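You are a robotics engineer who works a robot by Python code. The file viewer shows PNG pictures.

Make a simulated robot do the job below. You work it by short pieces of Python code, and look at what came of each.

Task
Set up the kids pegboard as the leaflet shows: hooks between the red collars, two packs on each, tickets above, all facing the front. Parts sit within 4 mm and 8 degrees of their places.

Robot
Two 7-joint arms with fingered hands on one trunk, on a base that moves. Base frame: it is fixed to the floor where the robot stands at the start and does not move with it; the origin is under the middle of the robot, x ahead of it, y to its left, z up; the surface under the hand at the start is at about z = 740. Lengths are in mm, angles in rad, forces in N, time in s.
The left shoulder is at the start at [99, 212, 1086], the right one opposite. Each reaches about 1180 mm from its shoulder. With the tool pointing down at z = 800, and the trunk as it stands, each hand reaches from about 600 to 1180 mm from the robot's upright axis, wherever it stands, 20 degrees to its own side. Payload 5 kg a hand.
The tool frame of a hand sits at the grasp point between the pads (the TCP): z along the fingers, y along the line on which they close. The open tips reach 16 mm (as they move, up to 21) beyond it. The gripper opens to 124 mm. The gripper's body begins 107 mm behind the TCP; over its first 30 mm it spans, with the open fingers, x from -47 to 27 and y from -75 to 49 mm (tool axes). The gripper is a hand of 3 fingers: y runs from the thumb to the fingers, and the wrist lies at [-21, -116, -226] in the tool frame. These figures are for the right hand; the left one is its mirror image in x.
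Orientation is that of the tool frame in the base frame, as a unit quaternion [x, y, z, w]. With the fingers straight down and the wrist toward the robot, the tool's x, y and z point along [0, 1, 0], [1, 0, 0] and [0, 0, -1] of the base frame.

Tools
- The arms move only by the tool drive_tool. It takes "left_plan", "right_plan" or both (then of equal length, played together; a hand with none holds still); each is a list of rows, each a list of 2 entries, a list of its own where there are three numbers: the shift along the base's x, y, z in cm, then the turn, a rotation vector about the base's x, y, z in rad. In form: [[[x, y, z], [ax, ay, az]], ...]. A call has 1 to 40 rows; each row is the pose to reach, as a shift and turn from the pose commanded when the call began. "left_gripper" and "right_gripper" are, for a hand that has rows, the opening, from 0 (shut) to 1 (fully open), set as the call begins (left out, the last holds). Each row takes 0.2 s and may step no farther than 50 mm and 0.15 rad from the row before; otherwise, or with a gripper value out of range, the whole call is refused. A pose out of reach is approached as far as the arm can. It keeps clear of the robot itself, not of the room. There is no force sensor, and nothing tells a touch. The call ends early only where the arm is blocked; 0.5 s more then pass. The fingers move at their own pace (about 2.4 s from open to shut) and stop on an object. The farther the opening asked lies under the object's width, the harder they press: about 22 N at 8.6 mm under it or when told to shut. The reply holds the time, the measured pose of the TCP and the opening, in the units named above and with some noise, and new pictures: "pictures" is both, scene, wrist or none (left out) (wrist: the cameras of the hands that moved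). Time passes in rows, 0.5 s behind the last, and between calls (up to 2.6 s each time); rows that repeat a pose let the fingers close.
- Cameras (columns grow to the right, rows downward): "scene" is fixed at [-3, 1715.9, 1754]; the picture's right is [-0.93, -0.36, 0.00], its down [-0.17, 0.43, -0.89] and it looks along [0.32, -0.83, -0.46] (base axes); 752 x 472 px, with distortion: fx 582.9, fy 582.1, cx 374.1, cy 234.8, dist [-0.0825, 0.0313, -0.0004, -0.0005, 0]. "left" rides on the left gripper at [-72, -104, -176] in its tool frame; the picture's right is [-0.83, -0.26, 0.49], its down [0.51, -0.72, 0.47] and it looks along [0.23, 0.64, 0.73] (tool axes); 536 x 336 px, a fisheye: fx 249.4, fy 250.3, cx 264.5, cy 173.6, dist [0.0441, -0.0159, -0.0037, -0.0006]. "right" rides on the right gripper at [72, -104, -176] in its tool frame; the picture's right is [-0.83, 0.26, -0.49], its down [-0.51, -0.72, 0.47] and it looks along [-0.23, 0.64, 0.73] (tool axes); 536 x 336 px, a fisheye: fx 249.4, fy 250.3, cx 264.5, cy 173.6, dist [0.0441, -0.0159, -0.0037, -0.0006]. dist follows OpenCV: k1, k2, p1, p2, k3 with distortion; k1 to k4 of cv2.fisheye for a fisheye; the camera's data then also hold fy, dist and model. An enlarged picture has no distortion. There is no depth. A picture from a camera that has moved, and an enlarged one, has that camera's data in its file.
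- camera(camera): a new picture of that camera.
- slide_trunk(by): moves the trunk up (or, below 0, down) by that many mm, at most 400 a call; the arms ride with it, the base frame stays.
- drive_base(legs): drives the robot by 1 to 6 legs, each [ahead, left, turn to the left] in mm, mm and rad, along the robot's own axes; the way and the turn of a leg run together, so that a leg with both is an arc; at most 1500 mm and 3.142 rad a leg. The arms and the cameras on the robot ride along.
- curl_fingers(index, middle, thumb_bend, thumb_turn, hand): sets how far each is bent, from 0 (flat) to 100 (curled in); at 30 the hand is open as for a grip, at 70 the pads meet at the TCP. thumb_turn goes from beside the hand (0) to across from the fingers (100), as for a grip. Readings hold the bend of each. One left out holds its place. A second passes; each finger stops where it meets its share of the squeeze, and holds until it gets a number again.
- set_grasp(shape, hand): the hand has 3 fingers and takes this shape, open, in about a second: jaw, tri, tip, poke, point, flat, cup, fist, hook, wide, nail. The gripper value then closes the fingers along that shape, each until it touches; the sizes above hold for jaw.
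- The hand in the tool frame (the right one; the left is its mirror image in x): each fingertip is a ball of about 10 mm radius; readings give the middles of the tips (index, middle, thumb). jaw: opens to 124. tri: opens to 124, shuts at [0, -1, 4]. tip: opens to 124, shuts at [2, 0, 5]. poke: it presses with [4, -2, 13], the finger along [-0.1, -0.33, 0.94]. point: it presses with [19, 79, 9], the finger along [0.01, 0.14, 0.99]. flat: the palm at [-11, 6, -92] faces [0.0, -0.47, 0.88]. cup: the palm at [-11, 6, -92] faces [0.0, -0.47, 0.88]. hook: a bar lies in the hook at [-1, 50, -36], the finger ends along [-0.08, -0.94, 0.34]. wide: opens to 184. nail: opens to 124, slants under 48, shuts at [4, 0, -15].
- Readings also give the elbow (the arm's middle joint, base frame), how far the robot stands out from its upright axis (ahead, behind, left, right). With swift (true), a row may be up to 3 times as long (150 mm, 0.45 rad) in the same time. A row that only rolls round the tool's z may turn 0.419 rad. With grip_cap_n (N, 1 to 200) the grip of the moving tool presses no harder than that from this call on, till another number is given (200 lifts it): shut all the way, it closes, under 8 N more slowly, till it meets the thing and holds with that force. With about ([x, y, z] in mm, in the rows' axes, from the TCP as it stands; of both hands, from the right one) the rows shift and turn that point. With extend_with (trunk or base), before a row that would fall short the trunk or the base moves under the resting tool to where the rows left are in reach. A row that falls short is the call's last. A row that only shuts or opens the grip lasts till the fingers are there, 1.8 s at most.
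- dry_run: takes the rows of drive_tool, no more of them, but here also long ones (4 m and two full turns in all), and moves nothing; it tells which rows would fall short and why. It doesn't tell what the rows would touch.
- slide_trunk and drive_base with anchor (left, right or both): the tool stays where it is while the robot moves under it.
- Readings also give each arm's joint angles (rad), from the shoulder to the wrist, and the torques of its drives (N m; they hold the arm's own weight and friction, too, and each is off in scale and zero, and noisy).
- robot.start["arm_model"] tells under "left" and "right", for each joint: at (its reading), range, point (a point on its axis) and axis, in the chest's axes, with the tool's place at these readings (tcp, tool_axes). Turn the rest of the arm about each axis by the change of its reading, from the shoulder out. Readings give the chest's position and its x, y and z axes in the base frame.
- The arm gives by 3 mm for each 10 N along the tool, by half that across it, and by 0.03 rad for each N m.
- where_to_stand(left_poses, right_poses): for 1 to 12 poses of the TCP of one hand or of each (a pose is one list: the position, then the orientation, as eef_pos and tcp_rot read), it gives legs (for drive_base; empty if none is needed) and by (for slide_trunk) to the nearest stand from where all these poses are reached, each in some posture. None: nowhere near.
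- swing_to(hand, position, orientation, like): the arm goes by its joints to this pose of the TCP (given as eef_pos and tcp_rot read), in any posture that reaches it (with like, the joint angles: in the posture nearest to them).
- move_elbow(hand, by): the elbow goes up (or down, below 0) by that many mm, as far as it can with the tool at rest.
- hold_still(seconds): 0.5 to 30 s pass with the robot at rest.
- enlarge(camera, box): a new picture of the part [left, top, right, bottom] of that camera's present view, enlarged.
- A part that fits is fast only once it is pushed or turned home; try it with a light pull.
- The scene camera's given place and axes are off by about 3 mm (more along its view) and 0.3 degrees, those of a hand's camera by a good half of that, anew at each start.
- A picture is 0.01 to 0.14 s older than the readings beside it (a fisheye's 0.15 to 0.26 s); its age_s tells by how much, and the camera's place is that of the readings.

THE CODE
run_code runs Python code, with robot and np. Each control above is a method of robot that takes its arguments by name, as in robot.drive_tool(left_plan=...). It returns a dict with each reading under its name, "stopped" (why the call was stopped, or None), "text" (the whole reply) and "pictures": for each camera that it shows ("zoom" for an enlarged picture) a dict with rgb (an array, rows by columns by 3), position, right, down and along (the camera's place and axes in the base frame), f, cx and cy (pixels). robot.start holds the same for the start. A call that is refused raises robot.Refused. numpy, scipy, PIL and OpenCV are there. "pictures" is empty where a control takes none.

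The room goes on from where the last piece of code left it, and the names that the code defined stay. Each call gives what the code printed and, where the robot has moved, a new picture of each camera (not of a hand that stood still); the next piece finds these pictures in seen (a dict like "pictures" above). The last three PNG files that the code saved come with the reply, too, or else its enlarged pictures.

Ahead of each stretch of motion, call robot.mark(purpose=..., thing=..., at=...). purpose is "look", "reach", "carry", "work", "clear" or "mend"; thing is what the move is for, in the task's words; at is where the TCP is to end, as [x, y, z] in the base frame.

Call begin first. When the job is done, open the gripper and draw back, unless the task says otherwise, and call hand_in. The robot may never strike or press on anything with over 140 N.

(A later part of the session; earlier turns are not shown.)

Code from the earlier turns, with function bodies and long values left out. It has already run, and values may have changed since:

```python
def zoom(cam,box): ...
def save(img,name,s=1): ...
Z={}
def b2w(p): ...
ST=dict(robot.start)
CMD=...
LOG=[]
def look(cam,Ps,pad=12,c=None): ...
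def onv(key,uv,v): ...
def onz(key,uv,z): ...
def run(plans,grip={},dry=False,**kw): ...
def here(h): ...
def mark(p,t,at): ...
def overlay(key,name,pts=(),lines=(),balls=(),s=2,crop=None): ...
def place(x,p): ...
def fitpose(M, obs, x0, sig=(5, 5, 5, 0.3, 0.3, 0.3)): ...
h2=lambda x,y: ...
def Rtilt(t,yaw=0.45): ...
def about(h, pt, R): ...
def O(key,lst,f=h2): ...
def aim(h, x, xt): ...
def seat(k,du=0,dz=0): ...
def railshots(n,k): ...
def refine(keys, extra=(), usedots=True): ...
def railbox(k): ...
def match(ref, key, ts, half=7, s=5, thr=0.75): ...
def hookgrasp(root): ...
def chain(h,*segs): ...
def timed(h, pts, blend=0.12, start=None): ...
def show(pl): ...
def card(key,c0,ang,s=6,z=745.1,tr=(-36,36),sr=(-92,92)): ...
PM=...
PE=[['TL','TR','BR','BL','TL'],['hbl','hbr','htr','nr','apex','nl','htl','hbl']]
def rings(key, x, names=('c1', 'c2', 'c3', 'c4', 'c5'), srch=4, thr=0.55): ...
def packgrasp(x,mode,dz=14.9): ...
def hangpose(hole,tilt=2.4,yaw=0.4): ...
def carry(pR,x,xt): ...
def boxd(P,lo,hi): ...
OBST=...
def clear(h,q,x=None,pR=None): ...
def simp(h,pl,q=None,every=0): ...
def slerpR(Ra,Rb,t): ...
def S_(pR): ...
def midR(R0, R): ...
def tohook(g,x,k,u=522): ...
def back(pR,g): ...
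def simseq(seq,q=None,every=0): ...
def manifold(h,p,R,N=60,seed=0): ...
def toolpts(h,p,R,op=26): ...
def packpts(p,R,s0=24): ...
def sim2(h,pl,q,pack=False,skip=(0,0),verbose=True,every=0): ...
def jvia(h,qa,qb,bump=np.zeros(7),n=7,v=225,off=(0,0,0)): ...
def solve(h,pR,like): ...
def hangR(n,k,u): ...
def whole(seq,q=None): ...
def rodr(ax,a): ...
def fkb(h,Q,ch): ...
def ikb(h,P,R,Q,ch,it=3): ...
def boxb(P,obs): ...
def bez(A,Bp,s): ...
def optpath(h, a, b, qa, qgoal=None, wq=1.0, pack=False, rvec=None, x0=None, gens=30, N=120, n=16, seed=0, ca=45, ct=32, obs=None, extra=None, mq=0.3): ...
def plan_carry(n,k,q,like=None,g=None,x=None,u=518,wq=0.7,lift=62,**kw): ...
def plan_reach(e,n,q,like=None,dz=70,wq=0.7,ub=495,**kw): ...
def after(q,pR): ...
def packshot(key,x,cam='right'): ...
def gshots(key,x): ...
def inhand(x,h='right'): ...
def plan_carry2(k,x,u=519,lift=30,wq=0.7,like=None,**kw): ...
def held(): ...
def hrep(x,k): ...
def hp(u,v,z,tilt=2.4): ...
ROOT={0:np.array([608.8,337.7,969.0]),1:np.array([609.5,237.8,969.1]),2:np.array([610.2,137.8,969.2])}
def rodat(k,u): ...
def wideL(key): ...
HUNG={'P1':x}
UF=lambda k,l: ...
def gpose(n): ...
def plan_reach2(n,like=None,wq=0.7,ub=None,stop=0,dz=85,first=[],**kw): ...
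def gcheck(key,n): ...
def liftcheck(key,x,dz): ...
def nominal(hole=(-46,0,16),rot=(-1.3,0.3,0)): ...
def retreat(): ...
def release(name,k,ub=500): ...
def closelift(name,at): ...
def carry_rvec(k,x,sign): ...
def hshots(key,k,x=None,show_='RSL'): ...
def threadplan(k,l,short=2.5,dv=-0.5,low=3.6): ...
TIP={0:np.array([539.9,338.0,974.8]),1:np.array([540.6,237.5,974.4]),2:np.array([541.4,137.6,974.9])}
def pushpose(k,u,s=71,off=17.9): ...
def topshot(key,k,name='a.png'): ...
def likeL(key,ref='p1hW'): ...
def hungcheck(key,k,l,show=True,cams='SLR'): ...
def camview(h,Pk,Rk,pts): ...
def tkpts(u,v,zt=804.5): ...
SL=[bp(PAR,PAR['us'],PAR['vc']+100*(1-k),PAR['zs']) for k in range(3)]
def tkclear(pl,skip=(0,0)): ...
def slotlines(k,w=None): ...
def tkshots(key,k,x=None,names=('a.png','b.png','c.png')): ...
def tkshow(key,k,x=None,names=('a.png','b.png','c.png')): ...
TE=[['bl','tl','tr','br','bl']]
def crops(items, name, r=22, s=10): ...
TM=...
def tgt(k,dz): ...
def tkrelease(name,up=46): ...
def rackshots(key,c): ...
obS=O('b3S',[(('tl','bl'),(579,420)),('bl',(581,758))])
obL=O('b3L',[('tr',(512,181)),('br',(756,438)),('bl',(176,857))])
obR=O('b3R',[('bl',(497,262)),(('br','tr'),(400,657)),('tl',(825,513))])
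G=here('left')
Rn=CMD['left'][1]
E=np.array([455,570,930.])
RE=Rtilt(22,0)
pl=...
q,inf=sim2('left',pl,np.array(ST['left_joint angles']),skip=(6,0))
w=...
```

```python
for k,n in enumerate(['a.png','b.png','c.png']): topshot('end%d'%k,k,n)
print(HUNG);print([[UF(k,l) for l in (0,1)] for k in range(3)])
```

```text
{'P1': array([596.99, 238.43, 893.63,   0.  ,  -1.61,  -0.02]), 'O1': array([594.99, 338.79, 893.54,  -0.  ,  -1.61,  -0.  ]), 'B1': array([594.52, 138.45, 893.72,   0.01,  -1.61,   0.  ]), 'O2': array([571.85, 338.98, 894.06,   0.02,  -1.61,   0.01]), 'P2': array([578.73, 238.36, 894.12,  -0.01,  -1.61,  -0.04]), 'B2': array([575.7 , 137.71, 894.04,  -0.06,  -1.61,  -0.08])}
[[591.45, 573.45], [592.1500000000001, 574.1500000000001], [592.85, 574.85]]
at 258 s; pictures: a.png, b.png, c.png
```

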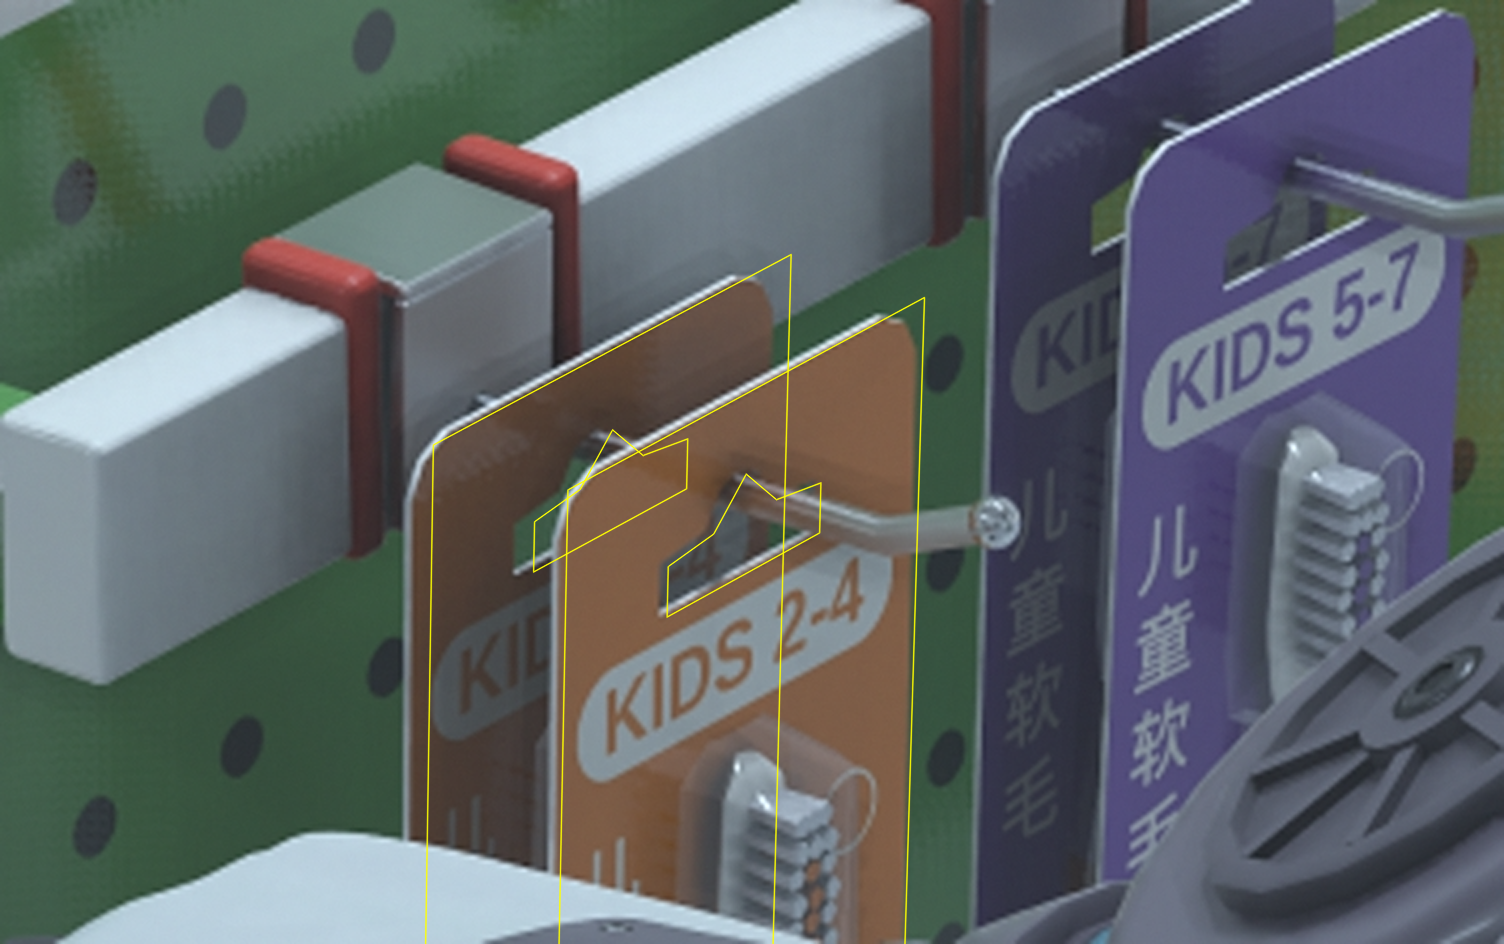

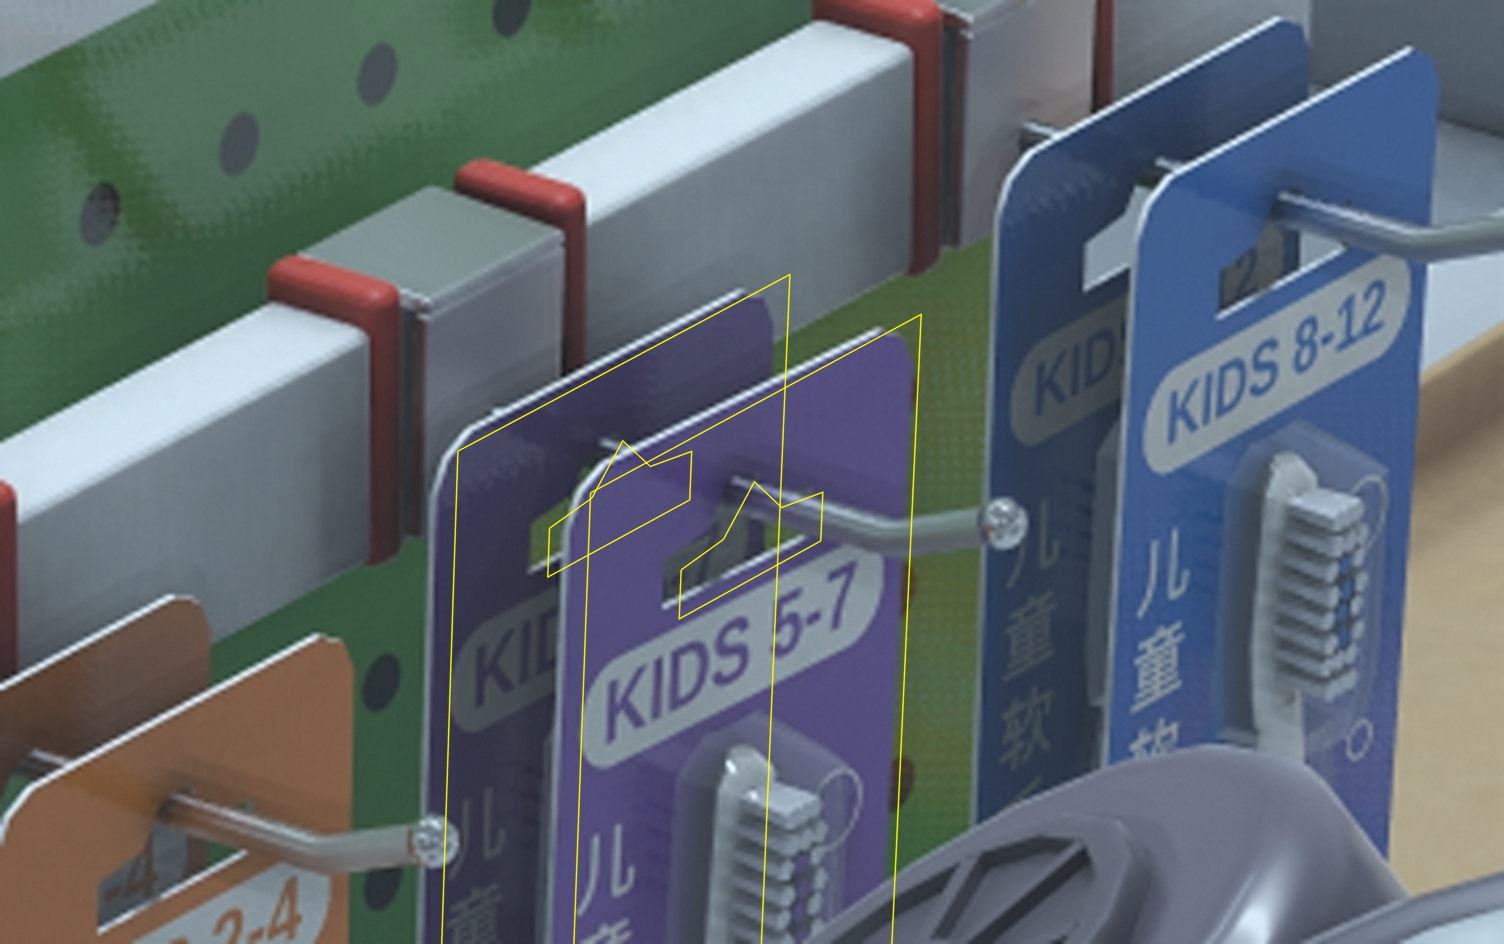

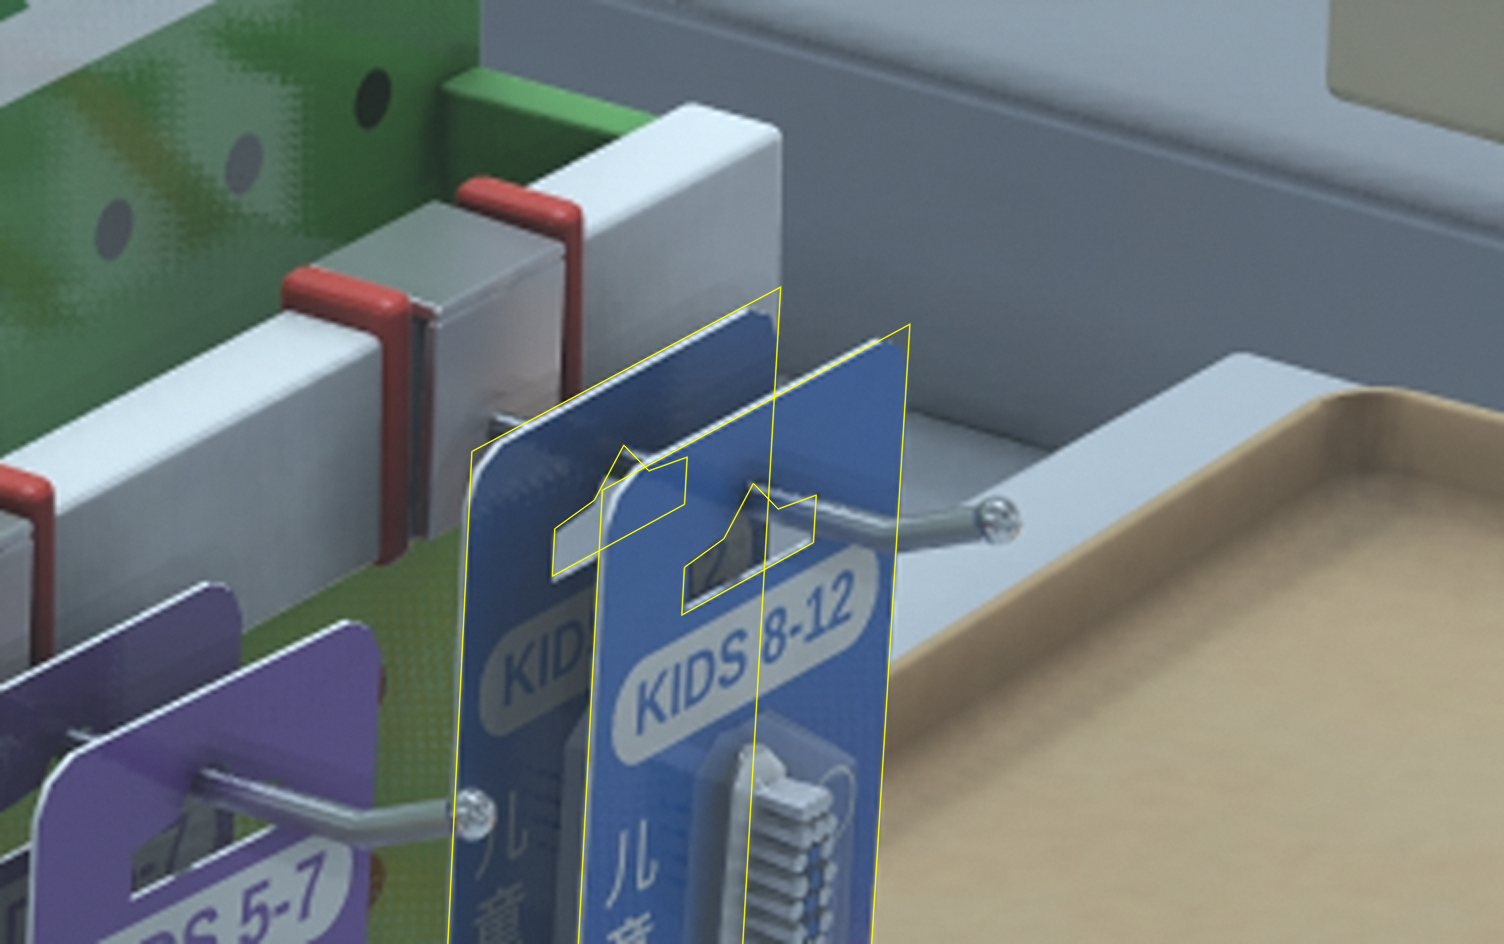

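```python
allpk=[[place(hangpose([UF(k,l),ROOT[k][1],964.1]),PM[a]) for a in e] for e in PE for l in(0,1) for k in range(3)]
Z['eR']=look('right',[[655,398,780],[655,78,780],[655,78,1000],[540,398,1000],[540,100,800],[540,370,800]],4);refine('eR')
overlay('eR','a.png',lines=allpk)
Z['eL']=look('left',[[655,398,780],[655,398,1000],[540,100,1000],[540,100,800],[540,370,800]],4)
try: refine('eL')
except Exception as e: print(e)
overlay('eL','b.png',lines=allpk)
z=zoom('scene',[185,190,345,345]);save(z['rgb'],'c.png',2)
```

```text
['eR'] 27 corr [0.55 0.23 0.74] [-1.26  0.05 -0.38] rms 0.10 []
matmul: Input operand 1 has a mismatch in its core dimension 0, with gufunc signature (n?,k),(k,m?)->(n?,m?) (size 3 is different from 0)
at 258 s; pictures: a.png, b.png, c.png
```

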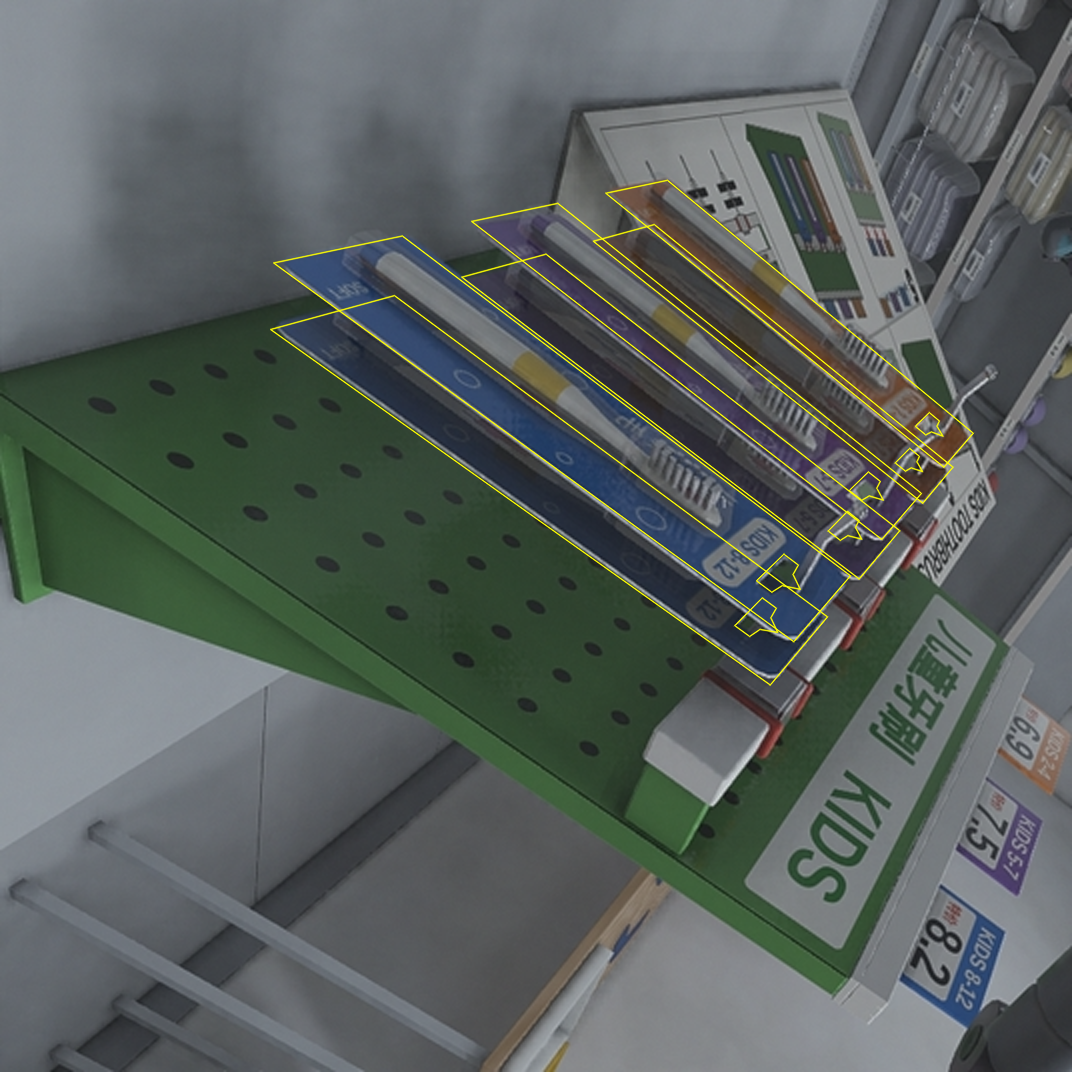

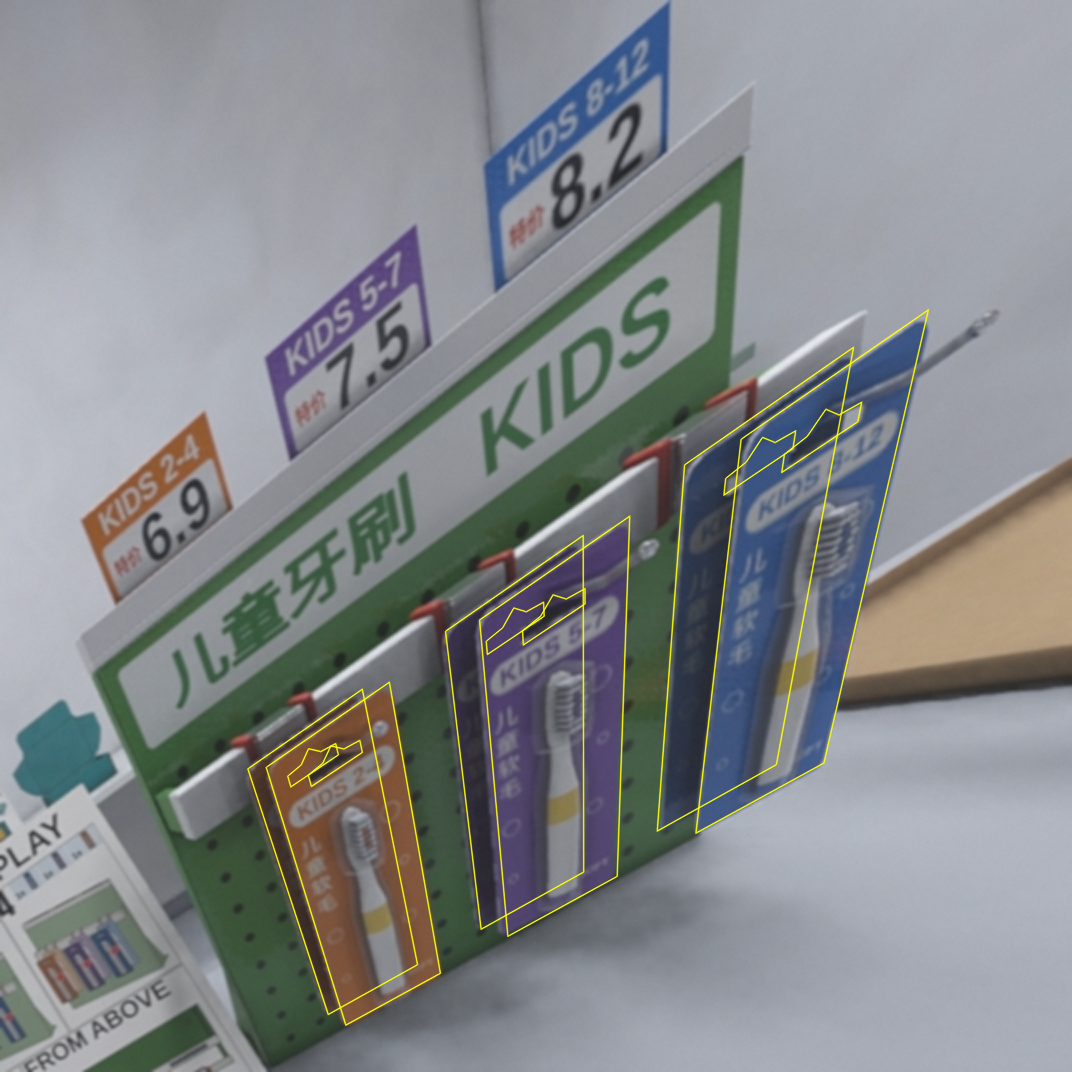

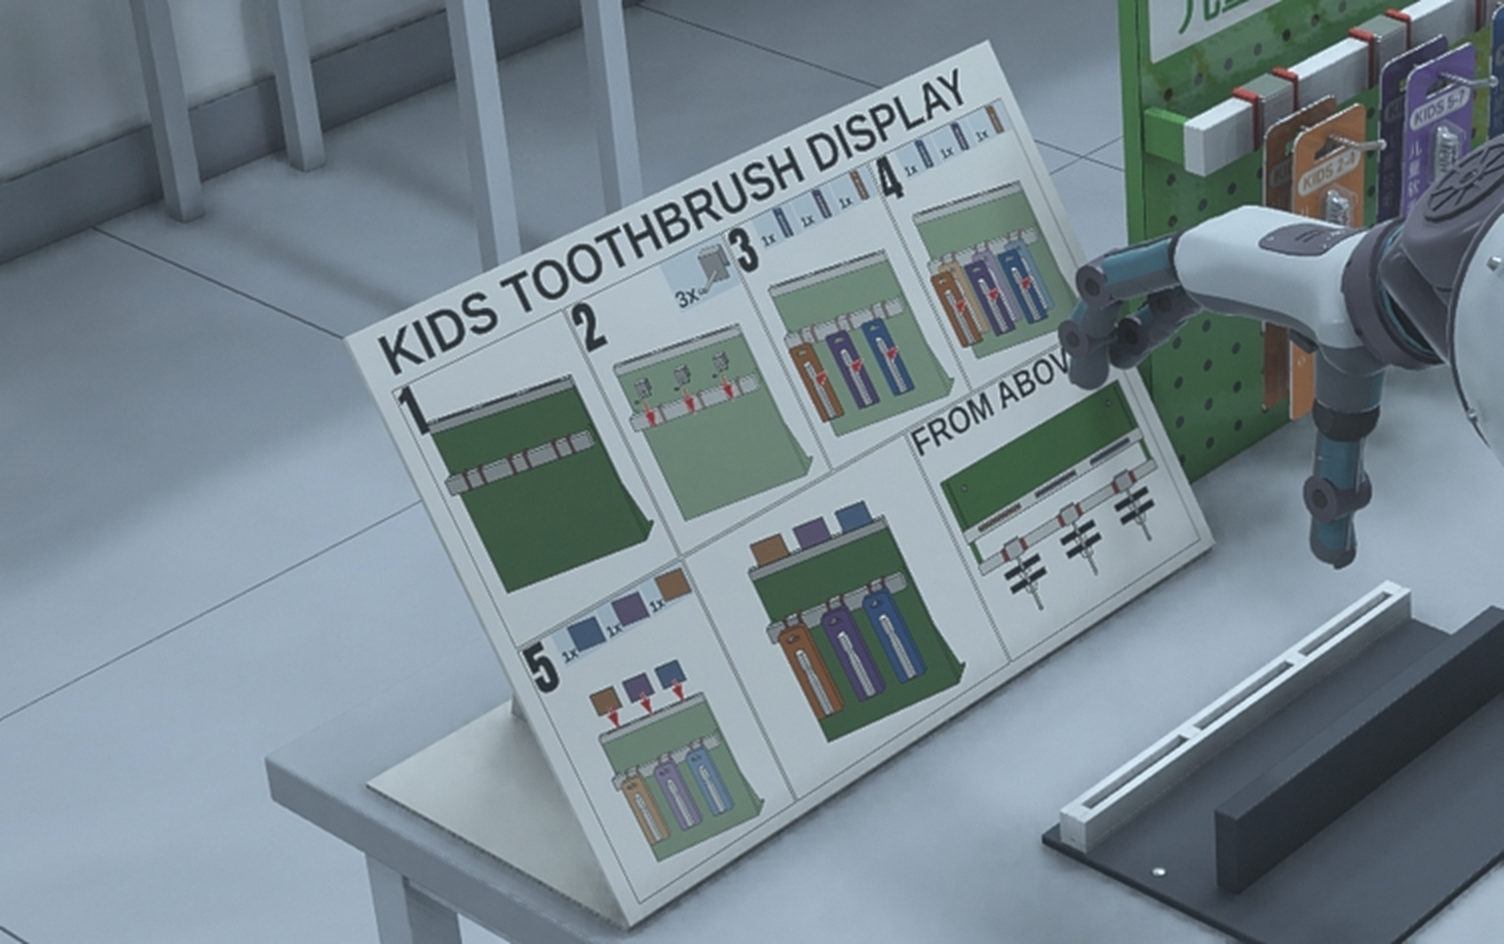

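```python
print(PM,PE)
print(ROOT,TIP)
for k in range(3):
    for l in(0,1): print(k,l,hangpose([UF(k,l),ROOT[k][1],964.1]))
```

```text
{'c1': (29.3, -19.8, 0), 'c2': (0.2, -22.2, 0), 'c3': (-21, 20.8, 0), 'c4': (-34, -19.3, 0), 'c5': (-52, 21.4, 0), 'hbl': (64.7, 12.9, 0), 'hbr': (64.7, -12.9, 0), 'htl': (70.6, 12.9, 0), 'htr': (70.6, -12.9, 0), 'apex': (76.5, 0, 0), 'nl': (71.5, 5.3, 0), 'nr': (71.5, -5.3, 0), 'TL': (86, 30, 0), 'TR': (86, -30, 0), 'BL': (-86, 30, 0), 'BR': (-86, -30, 0), 'lal': (55, 26.4, 0), 'lar': (55, -26.4, 0), 'hole': (70.3, 0, 0), 'hang': (74.3, 0, 0)} [['TL', 'TR', 'BR', 'BL', 'TL'], ['hbl', 'hbr', 'htr', 'nr', 'apex', 'nl', 'htl', 'hbl']]
{0: array([608.8, 337.7, 968.6]), 1: array([609.5, 237.8, 968.6]), 2: array([610.2, 137.8, 968.6])} {0: array([539.9, 338. , 974.8]), 1: array([540.6, 237.5, 974.4]), 2: array([541.4, 137.6, 974.9])}
0 0 [594.39 337.72 893.86   0.01  -1.61   0.01]
0 1 [576.39 337.72 893.86   0.01  -1.61   0.01]
1 0 [595.09 237.82 893.86   0.01  -1.61   0.01]
1 1 [577.09 237.82 893.86   0.01  -1.61   0.01]
2 0 [595.79 137.82 893.86   0.01  -1.61   0.01]
2 1 [577.79 137.82 893.86   0.01  -1.61   0.01]
at 258 s; pictures: none, as the robot has not moved
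```

```python
Z['eL2']=look('left',[[560,372,990],[560,205,990],[600,372,940],[540,205,940]],2)
Z['eL3']=look('left',[[540,272,990],[540,105,990],[600,272,940],[540,105,940]],2)
def holes(key,name,ks):
    overlay(key,name,pts=[place(hangpose([UF(k,l),ROOT[k][1],964.1]),PM[a]) for k in ks for l in(0,1) for a in('hbl','hbr')]+[TIP[k] for k in ks])
holes('eL2','a.png',(0,1));holes('eL3','b.png',(1,2))
# scene only: the hole's lower left corner on the plane of its known height
for key,k,l,uv in [('end0',0,0,(515,572)),('end0',0,1,(661,611)),('end1',1,0,(530,570)),('end1',1,1,(663,606)),('end2',2,0,(553,579)),('end2',2,1,(683,611))]:
    t=place(hangpose([UF(k,l),ROOT[k][1],964.1]),PM['hbl']);print(k,l,'at nominal height',onz(key,h2(*uv),t[2])-t,'at nominal v',onv(key,h2(*uv),t[1])-t)
```

```text
0 0 at nominal height [1.43 1.25 0.  ] at nominal v [ 2.47  0.   -0.77]
0 1 at nominal height [ 1.31 -0.69  0.  ] at nominal v [0.74 0.   0.42]
1 0 at nominal height [ 2.56 -0.24  0.  ] at nominal v [2.37 0.   0.14]
1 1 at nominal height [ 3.32 -1.55  0.  ] at nominal v [ 2.14 -0.    0.89]
2 0 at nominal height [-0.65  0.68  0.  ] at nominal v [-0.16 -0.   -0.36]
2 1 at nominal height [ 0.44 -0.93  0.  ] at nominal v [-0.23  0.    0.5 ]
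at 258 s; pictures: a.png, b.png
```

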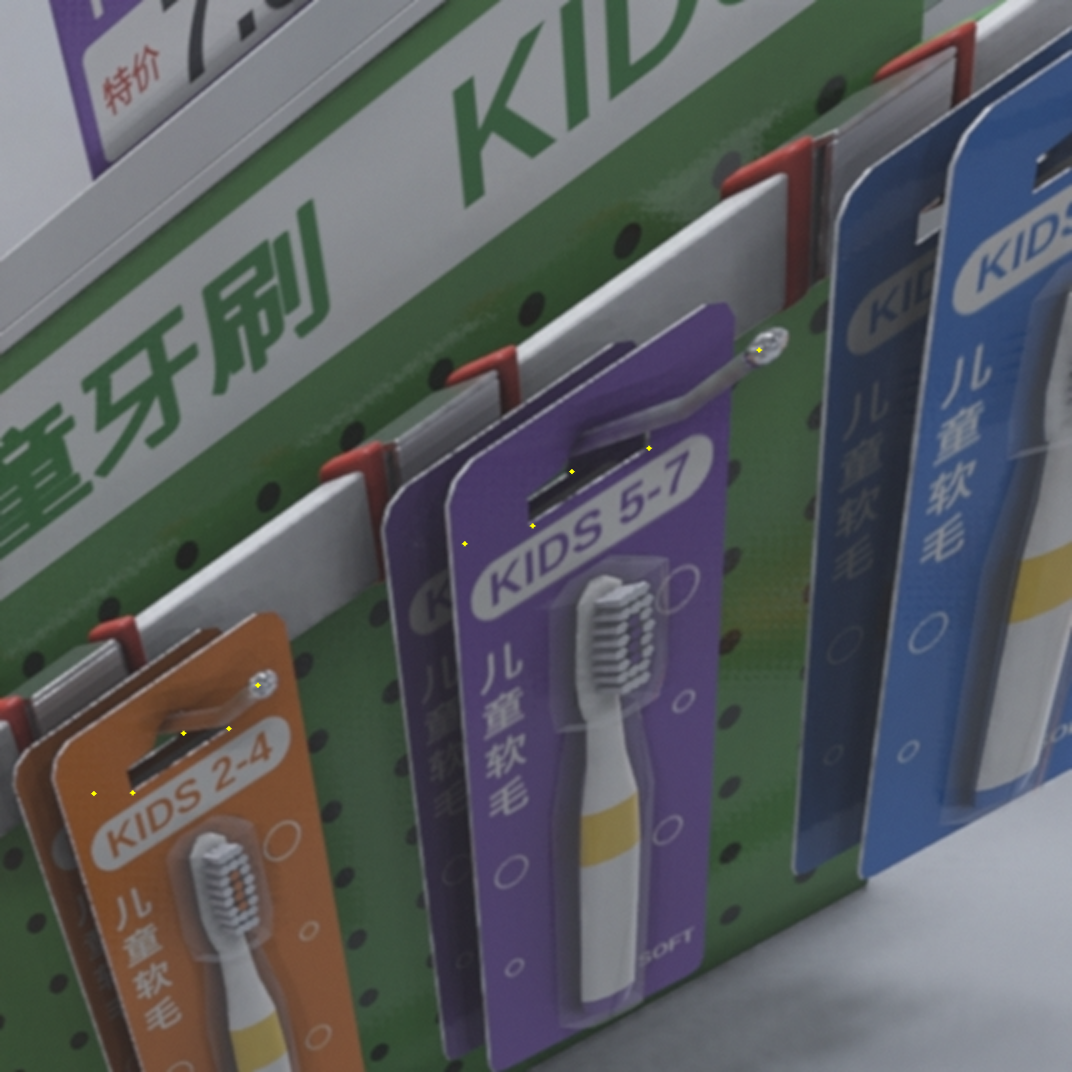

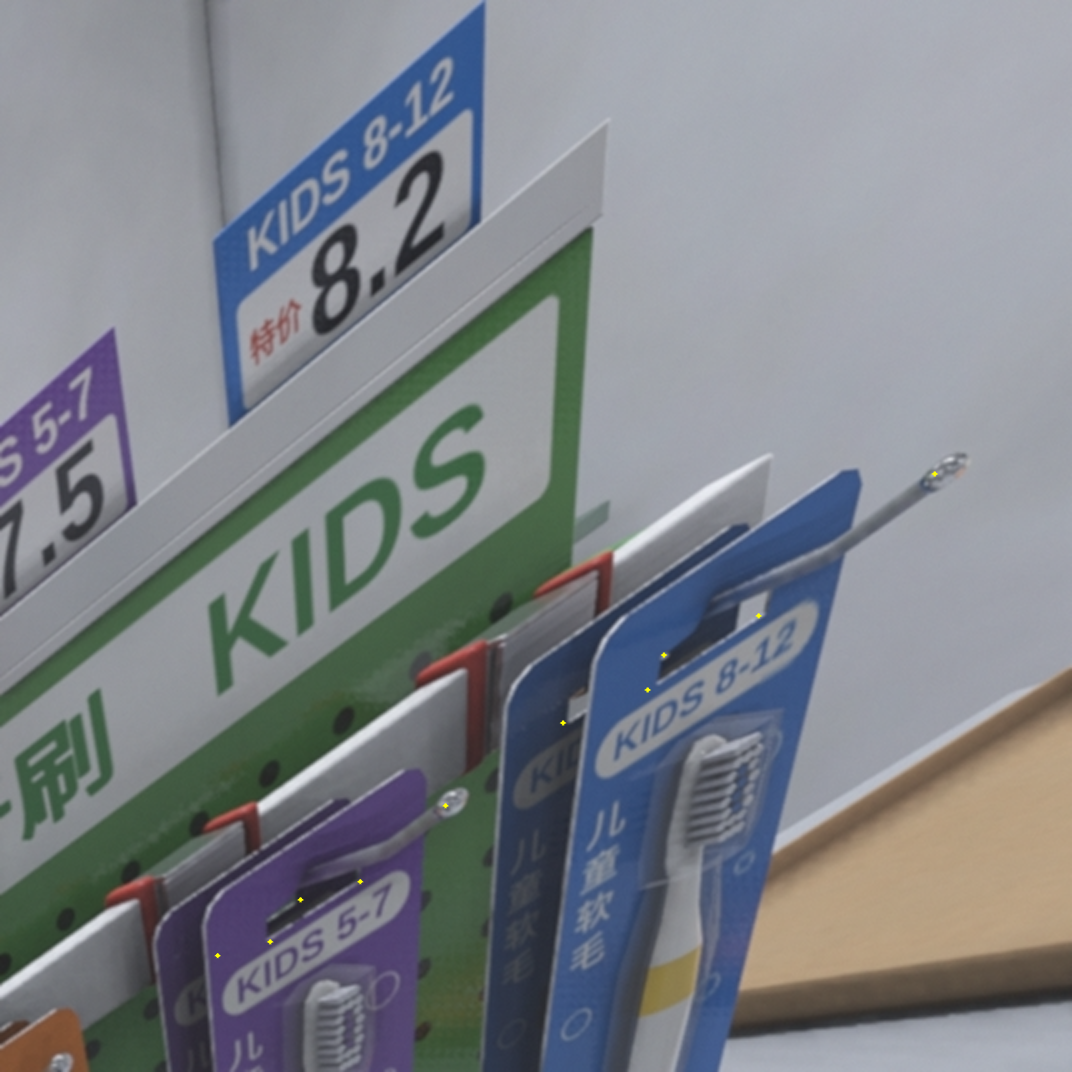

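Request:
hand_in()

```text
Handed in.
```

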